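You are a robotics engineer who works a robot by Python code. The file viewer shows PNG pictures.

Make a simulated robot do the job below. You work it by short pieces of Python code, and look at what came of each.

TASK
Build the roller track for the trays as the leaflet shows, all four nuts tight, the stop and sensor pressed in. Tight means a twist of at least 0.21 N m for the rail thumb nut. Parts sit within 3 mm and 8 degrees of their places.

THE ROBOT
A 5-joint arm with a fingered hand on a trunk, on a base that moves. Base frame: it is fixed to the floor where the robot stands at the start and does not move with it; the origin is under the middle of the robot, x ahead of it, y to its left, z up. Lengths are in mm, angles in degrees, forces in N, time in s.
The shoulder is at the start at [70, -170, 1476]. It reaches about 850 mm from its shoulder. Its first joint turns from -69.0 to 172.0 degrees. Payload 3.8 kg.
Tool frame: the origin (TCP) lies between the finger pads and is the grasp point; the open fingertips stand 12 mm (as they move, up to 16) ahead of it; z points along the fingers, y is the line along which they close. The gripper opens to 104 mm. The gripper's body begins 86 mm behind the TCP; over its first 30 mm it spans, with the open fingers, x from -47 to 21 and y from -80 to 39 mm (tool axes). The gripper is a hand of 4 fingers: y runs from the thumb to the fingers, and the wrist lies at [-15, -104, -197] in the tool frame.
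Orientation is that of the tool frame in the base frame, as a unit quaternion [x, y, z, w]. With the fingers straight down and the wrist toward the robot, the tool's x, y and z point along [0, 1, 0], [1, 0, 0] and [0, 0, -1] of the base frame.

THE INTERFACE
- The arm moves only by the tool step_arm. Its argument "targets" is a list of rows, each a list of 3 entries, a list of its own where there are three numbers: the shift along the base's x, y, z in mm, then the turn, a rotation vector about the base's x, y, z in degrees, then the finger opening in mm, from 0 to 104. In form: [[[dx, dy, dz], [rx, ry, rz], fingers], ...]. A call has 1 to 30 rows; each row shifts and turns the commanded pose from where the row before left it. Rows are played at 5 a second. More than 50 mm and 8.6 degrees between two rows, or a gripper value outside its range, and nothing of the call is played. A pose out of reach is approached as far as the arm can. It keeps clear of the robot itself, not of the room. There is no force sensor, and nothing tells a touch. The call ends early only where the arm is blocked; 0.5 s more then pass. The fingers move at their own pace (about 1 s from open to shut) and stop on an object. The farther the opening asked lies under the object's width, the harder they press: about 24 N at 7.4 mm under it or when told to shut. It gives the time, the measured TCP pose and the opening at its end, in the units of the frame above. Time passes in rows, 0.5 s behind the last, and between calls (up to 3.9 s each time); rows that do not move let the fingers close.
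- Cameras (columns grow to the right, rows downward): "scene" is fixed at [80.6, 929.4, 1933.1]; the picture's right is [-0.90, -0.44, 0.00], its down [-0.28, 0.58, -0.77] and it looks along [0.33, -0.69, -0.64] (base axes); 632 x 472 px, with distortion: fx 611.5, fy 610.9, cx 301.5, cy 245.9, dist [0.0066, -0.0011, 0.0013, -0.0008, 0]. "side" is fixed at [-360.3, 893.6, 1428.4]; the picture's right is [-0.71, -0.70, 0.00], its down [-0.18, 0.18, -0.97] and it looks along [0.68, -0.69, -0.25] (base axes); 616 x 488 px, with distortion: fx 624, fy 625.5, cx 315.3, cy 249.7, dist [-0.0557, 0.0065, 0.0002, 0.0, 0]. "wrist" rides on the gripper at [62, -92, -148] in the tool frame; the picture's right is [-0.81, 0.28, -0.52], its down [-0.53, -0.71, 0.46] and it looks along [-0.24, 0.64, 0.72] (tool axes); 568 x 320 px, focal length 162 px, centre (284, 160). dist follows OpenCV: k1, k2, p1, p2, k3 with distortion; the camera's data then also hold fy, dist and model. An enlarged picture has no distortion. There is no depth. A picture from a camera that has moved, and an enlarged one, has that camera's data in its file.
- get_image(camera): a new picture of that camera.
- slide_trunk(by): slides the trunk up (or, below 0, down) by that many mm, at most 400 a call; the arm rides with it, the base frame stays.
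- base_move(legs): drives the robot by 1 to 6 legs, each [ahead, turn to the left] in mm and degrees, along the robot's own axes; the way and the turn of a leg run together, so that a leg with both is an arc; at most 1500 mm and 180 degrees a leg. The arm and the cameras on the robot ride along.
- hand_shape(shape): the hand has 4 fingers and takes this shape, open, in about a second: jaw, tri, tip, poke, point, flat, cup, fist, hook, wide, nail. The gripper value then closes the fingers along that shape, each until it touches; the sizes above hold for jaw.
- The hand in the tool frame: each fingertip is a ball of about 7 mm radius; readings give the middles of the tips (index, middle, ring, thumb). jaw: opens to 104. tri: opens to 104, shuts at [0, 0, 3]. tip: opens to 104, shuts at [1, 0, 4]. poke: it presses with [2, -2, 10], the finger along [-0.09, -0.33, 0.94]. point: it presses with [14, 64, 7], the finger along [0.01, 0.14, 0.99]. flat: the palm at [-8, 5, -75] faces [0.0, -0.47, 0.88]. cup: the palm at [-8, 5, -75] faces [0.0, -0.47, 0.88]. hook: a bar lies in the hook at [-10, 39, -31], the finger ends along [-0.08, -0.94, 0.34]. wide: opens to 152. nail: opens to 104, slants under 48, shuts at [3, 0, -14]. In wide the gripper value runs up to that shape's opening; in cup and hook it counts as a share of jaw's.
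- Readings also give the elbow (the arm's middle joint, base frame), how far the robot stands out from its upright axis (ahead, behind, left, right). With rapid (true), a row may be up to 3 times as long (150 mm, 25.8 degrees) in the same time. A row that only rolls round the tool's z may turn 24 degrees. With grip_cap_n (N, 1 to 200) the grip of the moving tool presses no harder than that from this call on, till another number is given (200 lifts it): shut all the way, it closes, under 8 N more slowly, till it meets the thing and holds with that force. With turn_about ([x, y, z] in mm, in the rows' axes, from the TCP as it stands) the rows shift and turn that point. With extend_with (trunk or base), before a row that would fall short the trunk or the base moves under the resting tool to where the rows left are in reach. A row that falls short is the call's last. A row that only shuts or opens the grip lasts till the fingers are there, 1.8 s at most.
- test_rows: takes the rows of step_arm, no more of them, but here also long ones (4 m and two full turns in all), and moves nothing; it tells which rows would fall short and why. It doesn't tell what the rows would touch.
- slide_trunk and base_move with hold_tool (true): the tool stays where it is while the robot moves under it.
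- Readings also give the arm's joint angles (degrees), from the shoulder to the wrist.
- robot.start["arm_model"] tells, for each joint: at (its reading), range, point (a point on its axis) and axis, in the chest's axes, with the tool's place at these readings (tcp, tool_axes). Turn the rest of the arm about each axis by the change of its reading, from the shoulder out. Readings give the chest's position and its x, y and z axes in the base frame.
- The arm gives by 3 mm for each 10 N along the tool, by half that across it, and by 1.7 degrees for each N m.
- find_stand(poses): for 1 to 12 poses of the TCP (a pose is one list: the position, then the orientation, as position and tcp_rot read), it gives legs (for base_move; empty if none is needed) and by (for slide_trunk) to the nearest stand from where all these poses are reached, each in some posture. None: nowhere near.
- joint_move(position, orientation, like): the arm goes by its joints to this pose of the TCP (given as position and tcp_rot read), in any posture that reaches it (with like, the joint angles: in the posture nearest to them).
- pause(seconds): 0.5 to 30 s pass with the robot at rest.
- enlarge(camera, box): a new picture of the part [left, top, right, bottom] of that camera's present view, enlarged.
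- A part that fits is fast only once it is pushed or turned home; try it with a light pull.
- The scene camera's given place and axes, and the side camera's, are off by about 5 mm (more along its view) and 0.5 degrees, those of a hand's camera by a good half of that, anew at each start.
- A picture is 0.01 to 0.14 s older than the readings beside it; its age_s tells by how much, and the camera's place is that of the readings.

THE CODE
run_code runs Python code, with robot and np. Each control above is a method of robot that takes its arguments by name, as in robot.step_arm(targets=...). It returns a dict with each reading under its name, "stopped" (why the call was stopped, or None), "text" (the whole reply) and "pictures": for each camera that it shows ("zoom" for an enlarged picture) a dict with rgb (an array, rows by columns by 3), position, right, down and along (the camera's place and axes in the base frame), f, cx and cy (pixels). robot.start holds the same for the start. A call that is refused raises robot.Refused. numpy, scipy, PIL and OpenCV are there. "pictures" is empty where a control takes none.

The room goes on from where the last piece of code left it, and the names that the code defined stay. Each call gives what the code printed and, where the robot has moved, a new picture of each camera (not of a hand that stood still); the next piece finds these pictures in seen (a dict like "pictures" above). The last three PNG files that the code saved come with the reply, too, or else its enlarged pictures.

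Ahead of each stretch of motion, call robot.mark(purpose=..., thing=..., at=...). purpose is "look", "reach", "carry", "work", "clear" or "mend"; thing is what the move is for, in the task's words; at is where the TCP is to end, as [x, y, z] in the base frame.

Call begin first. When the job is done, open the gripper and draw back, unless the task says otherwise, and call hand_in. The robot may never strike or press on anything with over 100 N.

Request:
begin()

```text
The code runs in /workdir/runs/start0.
clock: 0.0
position: [373.4, -330.8, 1092.4]
tcp_rot: [0.707, 0.707, -0.001, 0.0]
grip_width: 103.5
shape: jaw
fingertips: [[5.2, 58.2, 3.0], [-11.3, 58.7, 3.3], [-28.0, 59.2, 0.4], [0.5, -58.2, 1.4]]
joint angles: [-53.0, 104.9, 0.0, 129.4, 0.0, -39.4, 104.9]
elbow: [159.3, -499.6, 1503.8]
trunk travel left (down, up): [-929.0, 11.0]
robot x, y, heading: [-1.7, -0.0, -0.5]
stands out: [449.0, 272.0, 309.0, 574.0]
chest position: [-0.6, 0.4, 1476.8]
chest axes: [[1.0, 0.0, 0.0], [0.0, 1.0, 0.0003], [0.0, -0.0003, 1.0]]
at 0 s; pictures: scene, wrist, side
```

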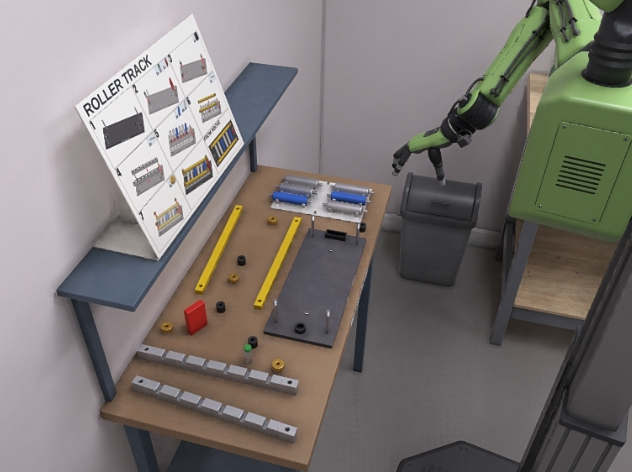

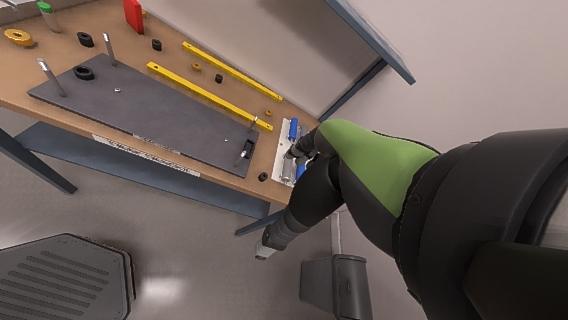

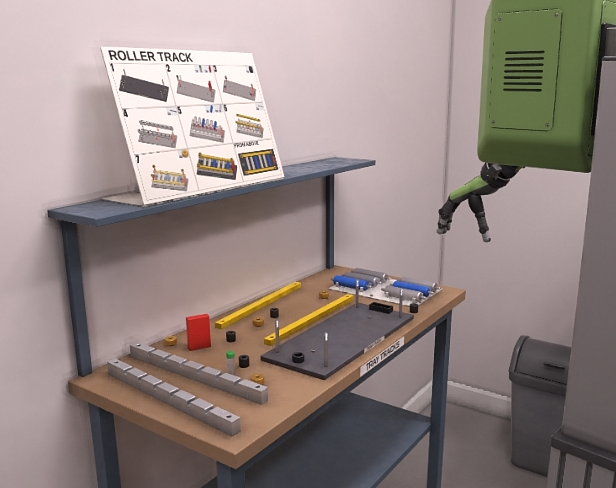

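```python
import numpy as np, cv2
from PIL import Image
print(robot.start.keys())
print(robot.start['text'])
print(robot.start['arm_model'])
r=robot.enlarge(camera='side', box=[95,35,295,215])
print(r.keys()); print(r['text'])
z=r['pictures']['zoom']; print({k:(v if k!='rgb' else v.shape) for k,v in z.items()})
r=robot.enlarge(camera='scene', box=[65,5,255,265])
```

```text
dict_keys(['stopped', 'text', 'clock', 'position', 'tcp_rot', 'grip_width', 'shape', 'fingertips', 'joint angles', 'elbow', 'trunk travel left (down, up)', 'robot x, y, heading', 'stands out', 'chest position', 'chest axes', 'pictures', 'arm_model'])
clock: 0.0
position: [373.4, -330.8, 1092.4]
tcp_rot: [0.707, 0.707, -0.001, 0.0]
grip_width: 103.5
shape: jaw
fingertips: [[5.2, 58.2, 3.0], [-11.3, 58.7, 3.3], [-28.0, 59.2, 0.4], [0.5, -58.2, 1.4]]
joint angles: [-53.0, 104.9, 0.0, 129.4, 0.0, -39.4, 104.9]
elbow: [159.3, -499.6, 1503.8]
trunk travel left (down, up): [-929.0, 11.0]
robot x, y, heading: [-1.7, -0.0, -0.5]
stands out: [449.0, 272.0, 309.0, 574.0]
chest position: [-0.6, 0.4, 1476.8]
chest axes: [[1.0, 0.0, 0.0], [0.0, 1.0, 0.0003], [0.0, -0.0003, 1.0]]
{'at': [-53.0, 104.9, 0.0, 129.44, 0.0, -39.44, 104.91], 'range': [[-66.0, 170.0], [-23.0, 147.0], [0.0, 0.0], [2.0, 144.0], [0.0, 0.0], [-115.0, 115.0], [-172.0, 172.0]], 'point': [[70.0, -100.0, 0.1], [70.0, -169.2, 0.1], [90.9, -267.6, 15.9], [157.5, -497.3, 29.1], [203.9, -463.7, -47.3], [268.3, -345.4, -185.2], [301.4, -345.4, -229.1]], 'axis': [[0.0, -1.0, 0.0003], [-0.6019, 0.0002, 0.7986], [0.0, 0.0, 0.0], [0.7717, 0.2574, 0.5815], [0.0, 0.0, 0.0], [0.7717, 0.2574, 0.5815], [0.6018, -0.0001, -0.7986]], 'slides': [False, False, False, False, False, False, False], 'tcp': [372.8, -330.5, -382.4], 'tool_axes': [[0.0, 1.0, -0.0002], [1.0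, 0.0, 0.0], [0.0, -0.0002, -1.0]]}
dict_keys(['stopped', 'text', '2.67 times; it has an f, cx and cy of its own', 'pictures'])
2.67 times; it has an f, cx and cy of its own
{'position': array([-360.3,  893.6, 1428.4]), 'right': array([-0.7134, -0.7008,  0.    ]), 'down': array([-0.1782,  0.1814, -0.9671]), 'along': array([ 0.6778, -0.6899, -0.2543]), 'f': 1667.2, 'cx': 633.4, 'cy': 580.0, 'age_s': 0.081, 'rgb': (488, 616, 3)}
at 0 s; pictures: 002_zoom.png, 003_zoom.png
```

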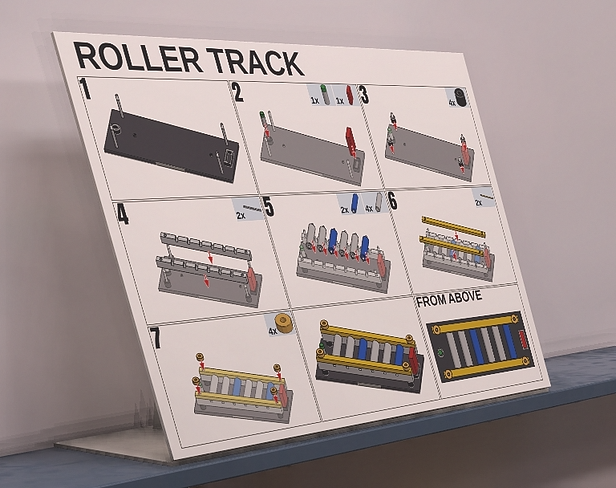

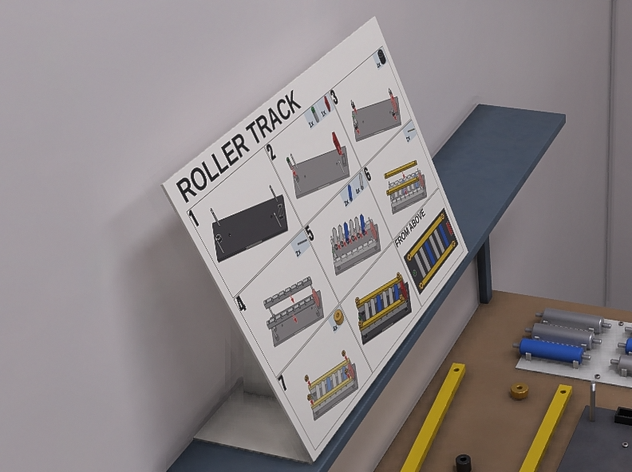

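```python
def zoom(cam, box, name=None, scale=1):
    r=robot.enlarge(camera=cam, box=[int(b) for b in box]); z=r['pictures']['zoom']
    if name:
        im=Image.fromarray(z['rgb'])
        if scale!=1: im=im.resize((int(im.width*scale),int(im.height*scale)),Image.LANCZOS)
        im.save(name)
    return z
z=zoom('side',[110,55,210,135],'a.png',2)
z=zoom('side',[175,55,275,135],'b.png',2)
z=zoom('side',[185,115,285,195],'c.png',2)
```

```text
at 0 s; pictures: a.png, b.png, c.png
```

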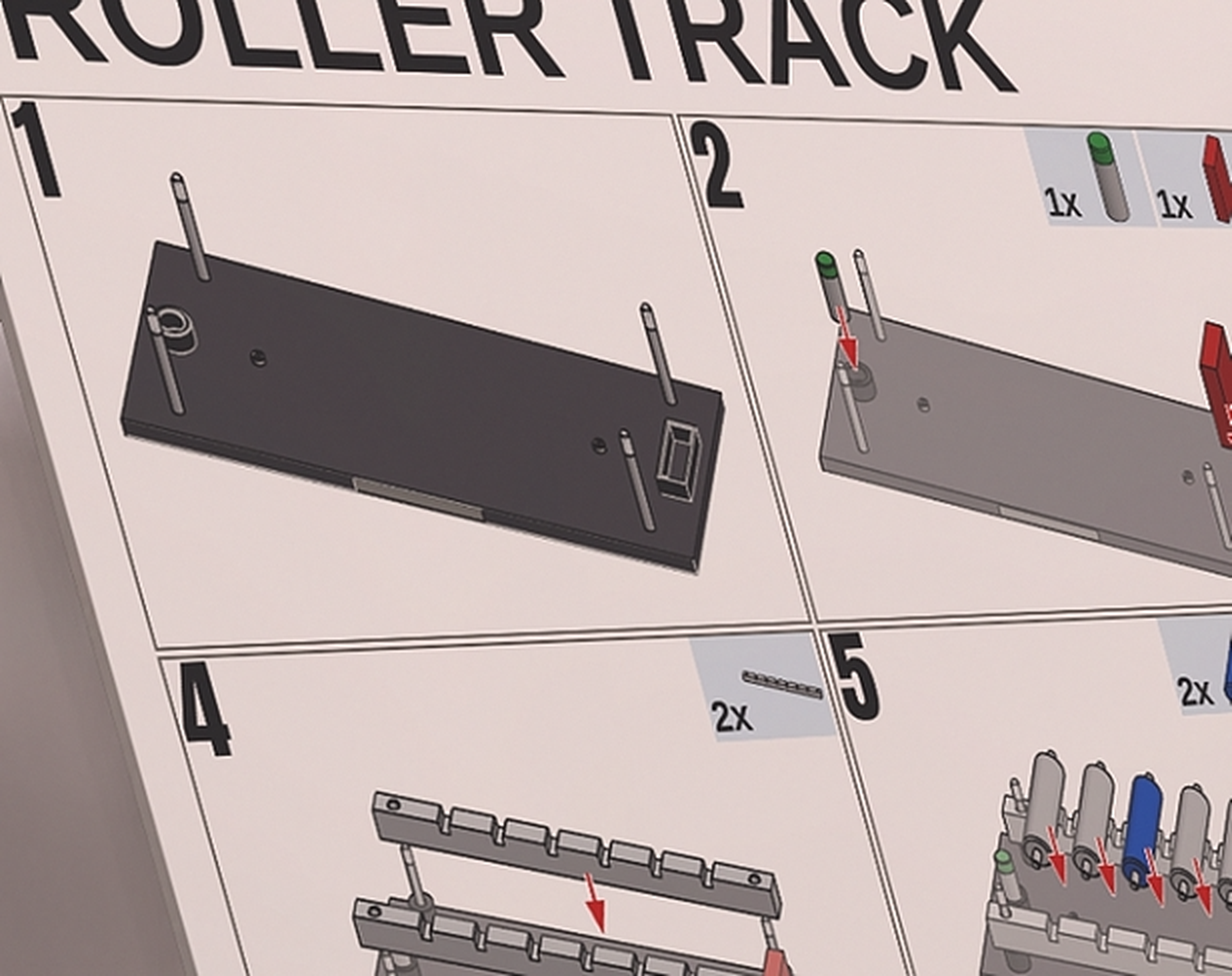

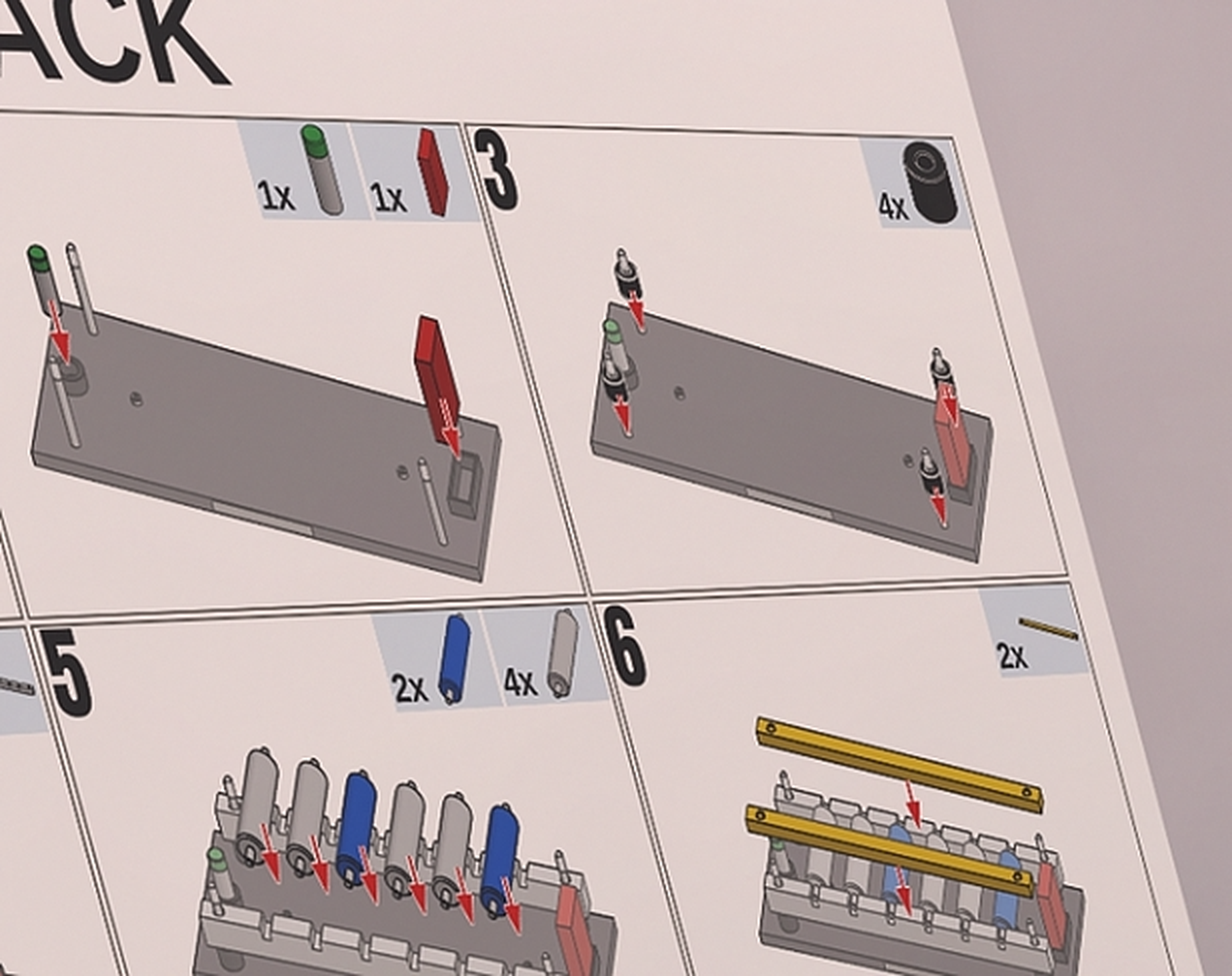

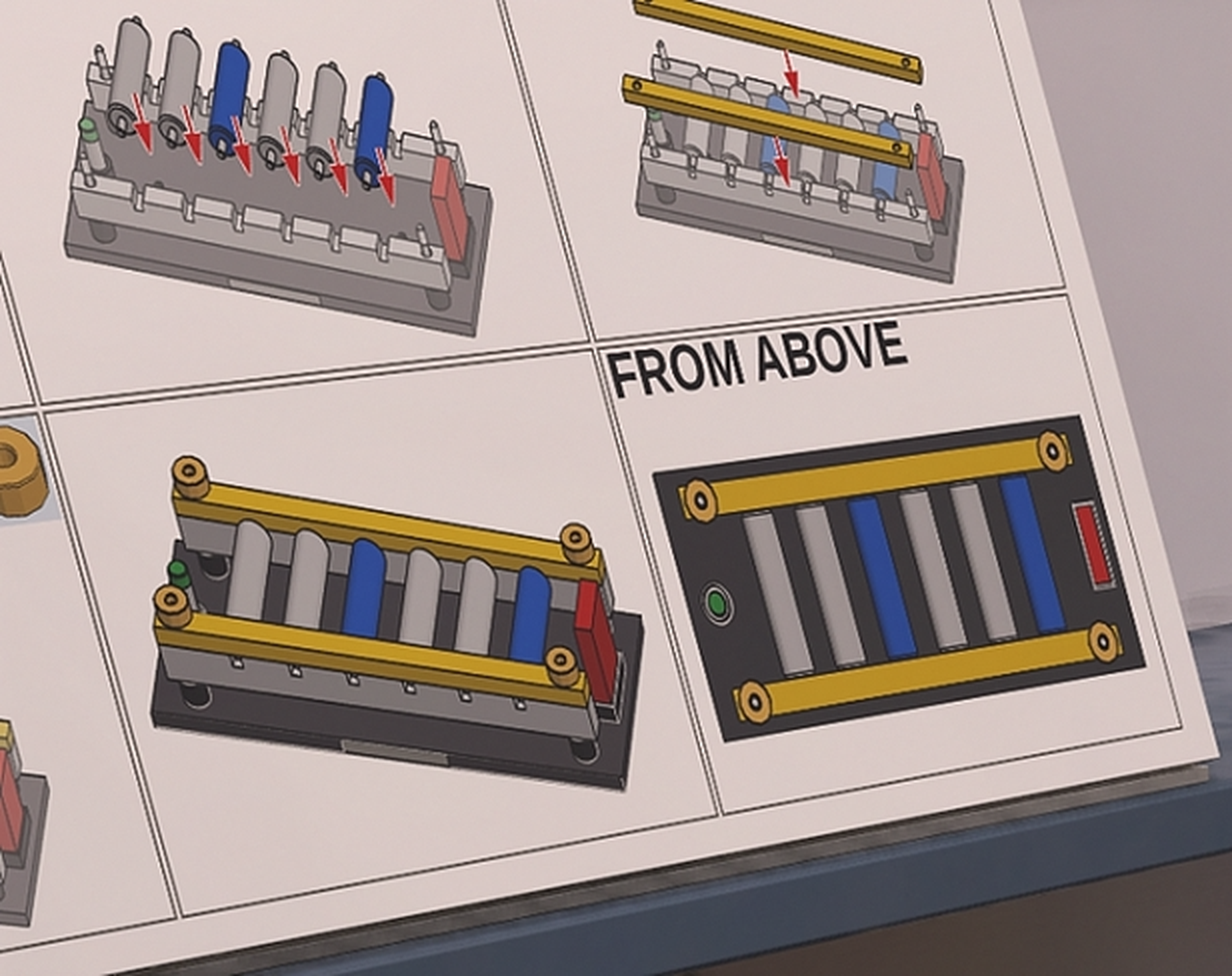

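```python
z=zoom('side',[120,115,220,195],'a.png',2)
z=zoom('scene',[230,160,400,290],'b.png',2)
z=zoom('scene',[120,275,350,450],'c.png',2)
```

```text
at 0 s; pictures: a.png, b.png, c.png
```

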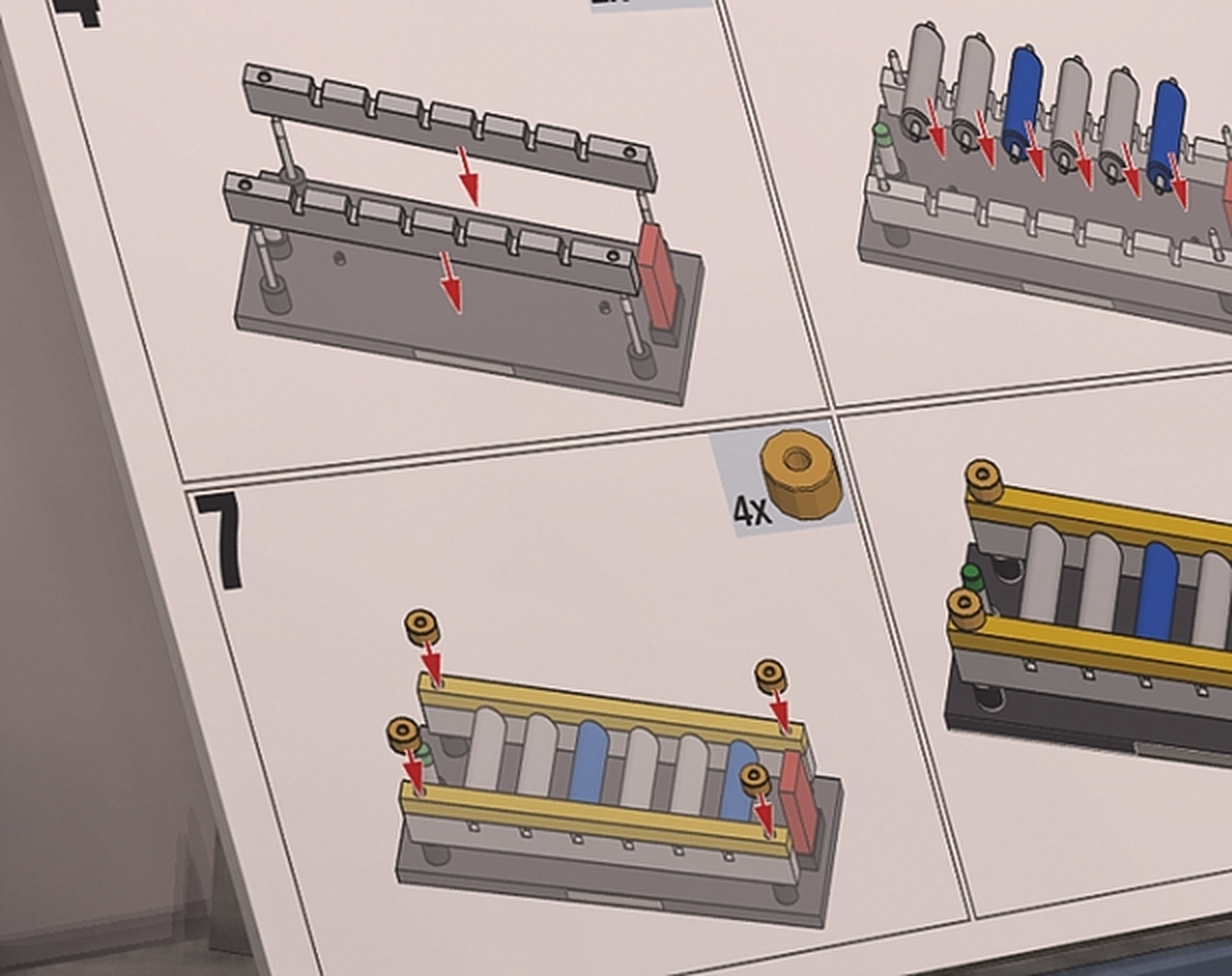

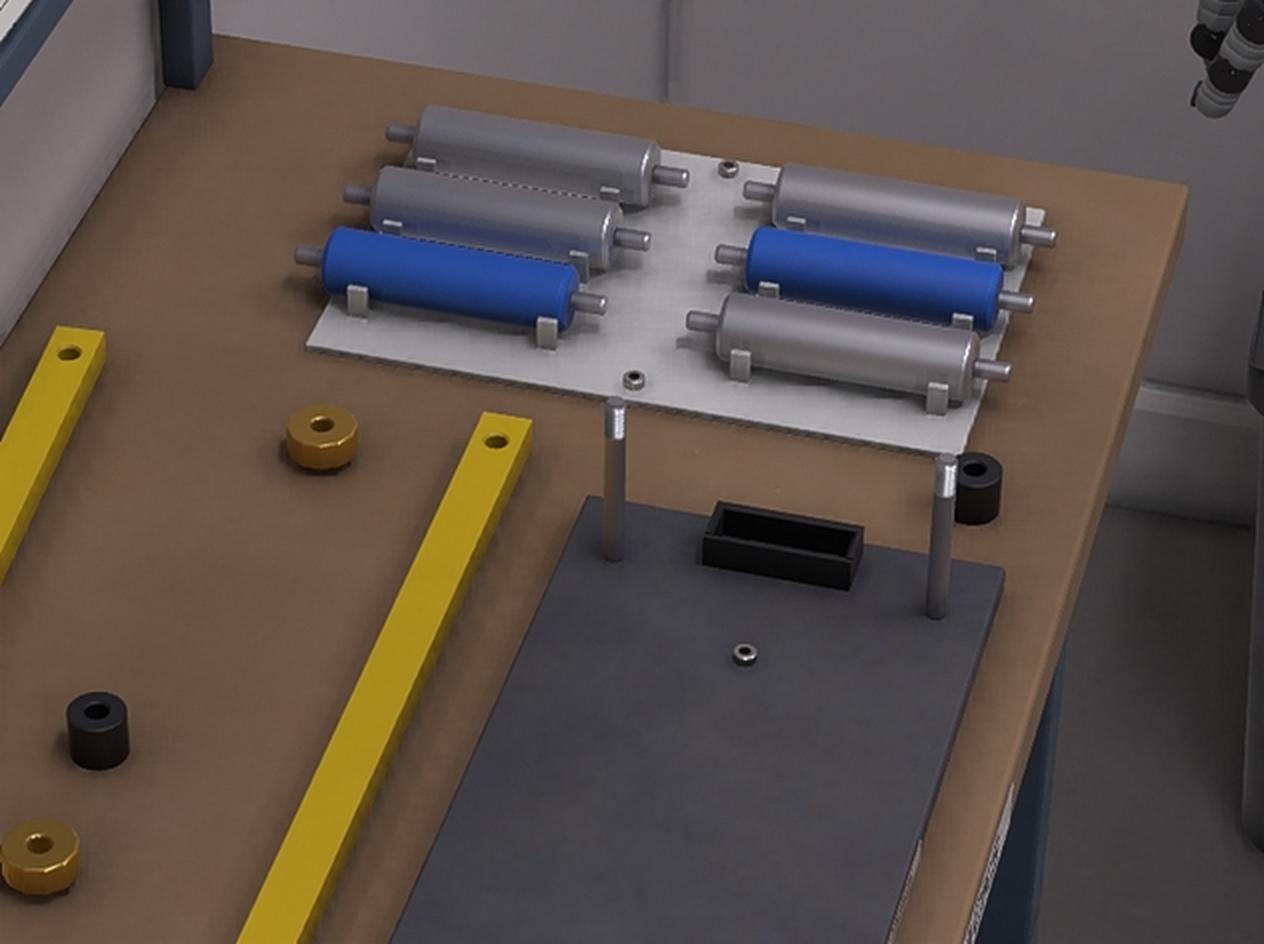

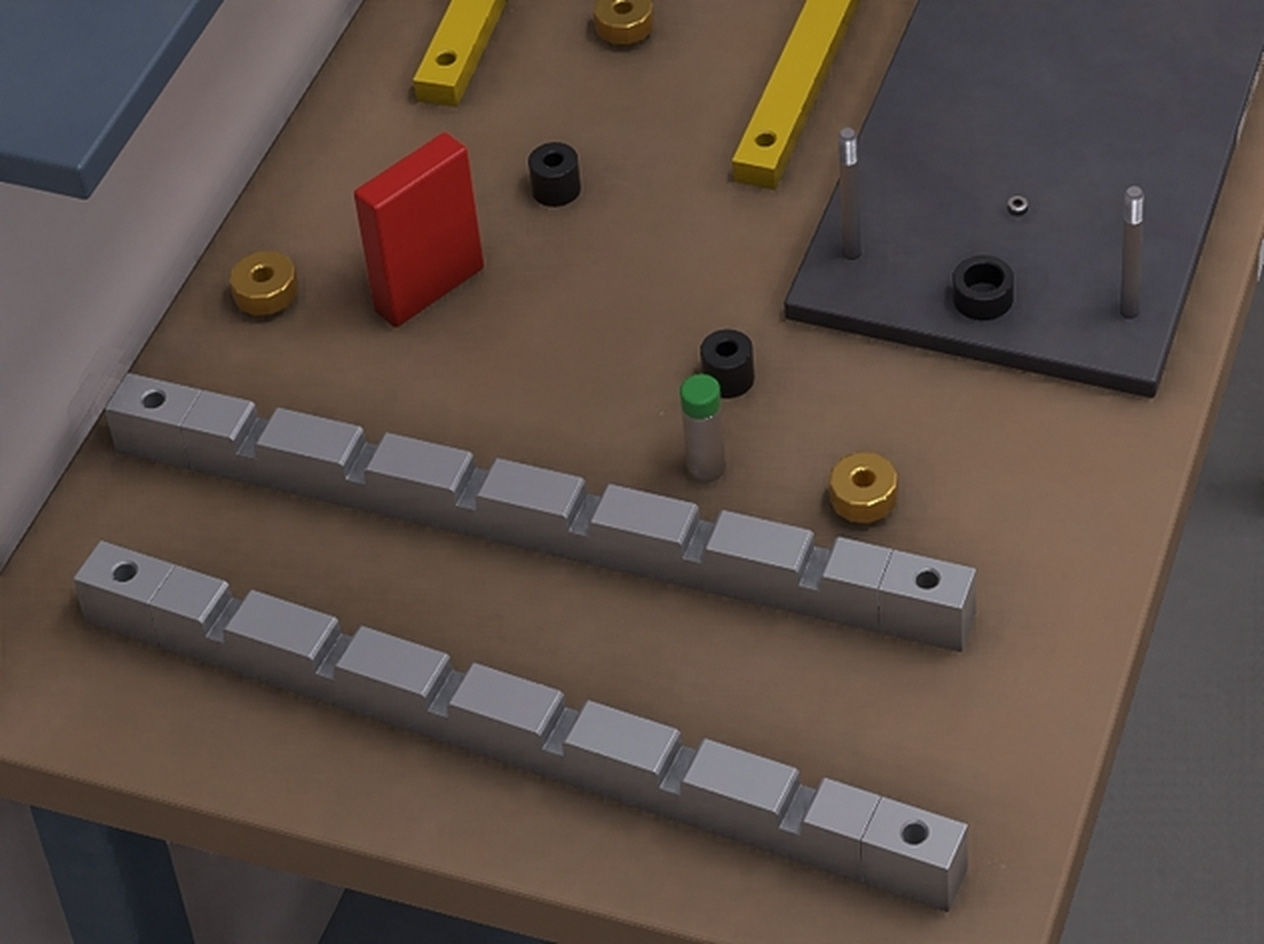

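```python
import time, pickle
from scipy.spatial.transform import Rotation as Rot
from scipy.optimize import least_squares
for k,p in robot.start['pictures'].items():
    print(k,{a:(b if a!='rgb' else b.shape) for a,b in p.items()})
t=time.time()
z=zoom('scene',[260,280,365,359]); print({a:(b if a!='rgb' else b.shape) for a,b in z.items()}, time.time()-t)
z=zoom('side',[250,300,352,381]); print({a:(b if a!='rgb' else b.shape) for a,b in z.items()})
z=zoom('wrist',[20,30,115,83]); print({a:(b if a!='rgb' else b.shape) for a,b in z.items()})
```

```text
scene {'position': array([  80.6,  929.4, 1933.1]), 'right': array([-0.8999, -0.4361,  0.    ]), 'down': array([-0.2799,  0.5776, -0.7668]), 'along': array([ 0.3344, -0.6901, -0.6419]), 'f': 611.5, 'cx': 301.5, 'cy': 245.9, 'fy': 610.9, 'dist': array([ 0.0066, -0.0011,  0.0013, -0.0008,  0.    ]), 'model': 'radial', 'age_s': 0.097, 'rgb': (472, 632, 3)}
wrist {'position': array([ 279.8, -270.3, 1241.8]), 'right': array([ 0.275 , -0.8112,  0.5161]), 'down': array([-0.7128, -0.5322, -0.4568]), 'along': array([ 0.6452, -0.2423, -0.7246]), 'f': 162.1, 'cx': 284.0, 'cy': 160.0, 'age_s': 0.089, 'rgb': (320, 568, 3)}
side {'position': array([-360.3,  893.6, 1428.4]), 'right': array([-0.7134, -0.7008,  0.    ]), 'down': array([-0.1782,  0.1814, -0.9671]), 'along': array([ 0.6778, -0.6899, -0.2543]), 'f': 624.0, 'cx': 315.3, 'cy': 249.7, 'fy': 625.5, 'dist': array([-0.0557,  0.0065,  0.0002,  0.    ,  0.    ]), 'model': 'radial', 'age_s': 0.081, 'rgb': (488, 616, 3)}
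{'position': array([  80.6,  929.4, 1933.1]), 'right': array([-0.8999, -0.4361,  0.    ]), 'down': array([-0.2799,  0.5776, -0.7668]), 'along': array([ 0.3344, -0.6901, -0.6419]), 'f': 3654.7, 'cx': 250.1, 'cy': -203.9, 'age_s': 0.097, 'rgb': (472, 632, 3)} 1.311664342880249
{'position': array([-360.3,  893.6, 1428.4]), 'right': array([-0.7134, -0.7008,  0.    ]), 'down': array([-0.1782,  0.1814, -0.9671]), 'along': array([ 0.6778, -0.6899, -0.2543]), 'f': 3750.9, 'cx': 394.2, 'cy': -302.0, 'age_s': 0.081, 'rgb': (488, 616, 3)}
{'position': array([ 279.8, -270.3, 1241.8]), 'right': array([ 0.275 , -0.8112,  0.5161]), 'down': array([-0.7128, -0.5322, -0.4568]), 'along': array([ 0.6452, -0.2423, -0.7246]), 'f': 969.2, 'cx': 1578.4, 'cy': 778.8, 'age_s': 0.089, 'rgb': (320, 568, 3)}
at 0 s; pictures: 010_zoom.png, 011_zoom.png, 012_zoom.png
```

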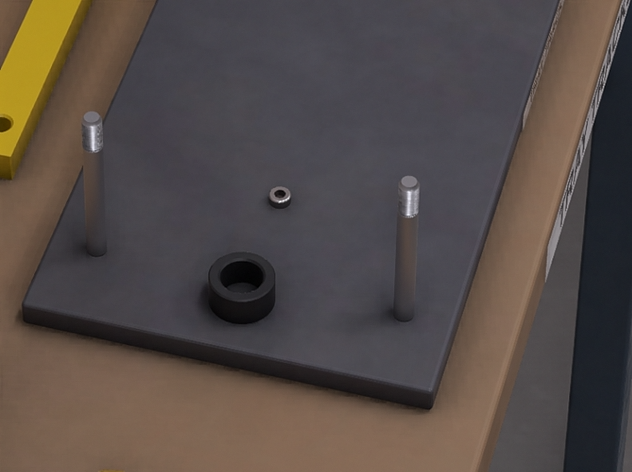

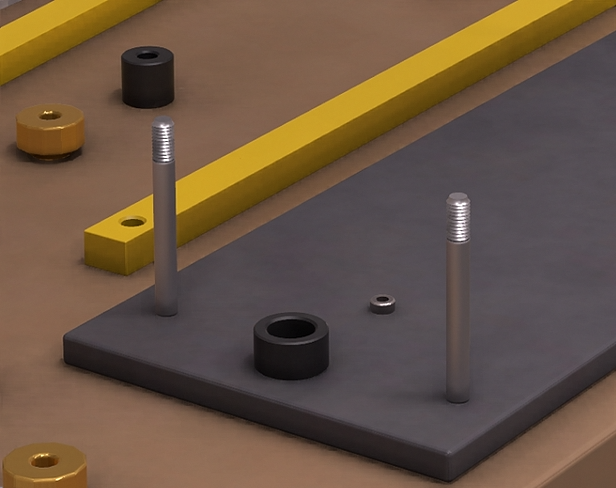

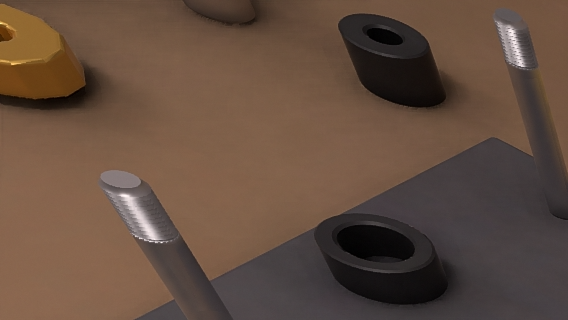

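```python
import os, json
SZ={'scene':(632,472),'side':(616,488),'wrist':(568,320)}
def camR(p): 
    M=np.array([p['right'],p['down'],p['along']],float)
    u,_,vt=np.linalg.svd(M); return u@vt
def mosaic(cam, box, mag=6):
    W,H=SZ[cam]; bw=int(np.ceil(W/mag)); bh=int(np.ceil(H/mag))
    l,t,r,b=box
    l=max(0,l);t=max(0,t);r=min(W,r);b=min(H,b)
    nx=max(1,int(np.ceil((r-l-bw)/(bw-6)))+1); ny=max(1,int(np.ceil((b-t-bh)/(bh-6)))+1)
    xs=np.linspace(l,max(l,r-bw),nx); ys=np.linspace(t,max(t,b-bh),ny)
    xs=np.minimum(xs,W-bw); ys=np.minimum(ys,H-bh)
    zs=[]
    for y in ys:
        for x in xs:
            zs.append(zoom(cam,[round(x),round(y),round(x)+bw,round(y)+bh]))
    f=float(np.median([z['f'] for z in zs]))
    x0=min(-z['cx']/z['f'] for z in zs); x1=max((W-z['cx'])/z['f'] for z in zs)
    y0=min(-z['cy']/z['f'] for z in zs); y1=max((H-z['cy'])/z['f'] for z in zs)
    cx=-x0*f; cy=-y0*f; MW=int((x1-x0)*f); MH=int((y1-y0)*f)
    acc=np.zeros((MH,MW,3),np.float32); wsum=np.zeros((MH,MW),np.float32)
    wy=np.minimum(np.arange(H)+1,H-np.arange(H)); wx=np.minimum(np.arange(W)+1,W-np.arange(W))
    wt=np.minimum(np.minimum.outer(wy,wx),30).astype(np.float32)
    for z in zs:
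        s=f/z['f']; A=np.array([[s,0,cx-s*z['cx']],[0,s,cy-s*z['cy']]])
        im=cv2.warpAffine(z['rgb'].astype(np.float32),A,(MW,MH),flags=cv2.INTER_CUBIC,borderMode=cv2.BORDER_REPLICATE)
        w=cv2.warpAffine(wt,A,(MW,MH)); acc+=im*w[...,None]; wsum+=w
    rgb=np.clip(acc/np.maximum(wsum,1e-6)[...,None],0,255).astype(np.uint8)
    z=zs[0]
    return dict(cam=cam,rgb=rgb,position=np.array(z['position']),right=z['right'],down=z['down'],along=z['along'],f=f,cx=cx,cy=cy)
t=time.time()
M0={}
M0['scene']=mosaic('scene',[95,155,400,472])
M0['side']=mosaic('side',[60,255,475,475])
M0['wrist']=mosaic('wrist',[0,0,340,215])
print(time.time()-t,{k:(m['rgb'].shape,m['f'],m['cx'],m['cy']) for k,m in M0.items()})
pickle.dump(M0,open('M0.pkl','wb'))
for k,m in M0.items(): Image.fromarray(m['rgb']).save(f'm_{k}.png')
```

```text
64.13091492652893 {'scene': ((1891, 1818, 3), 3648.6, 1230.3778507511697, 543.5320130564776), 'side': ((1314, 2481, 3), 3670.7, 1528.157317988491, -29.710076289956522), 'wrist': ((1274, 2017, 3), 960.6, 1683.0, 948.1)}
at 0 s; pictures: m_scene.png
```

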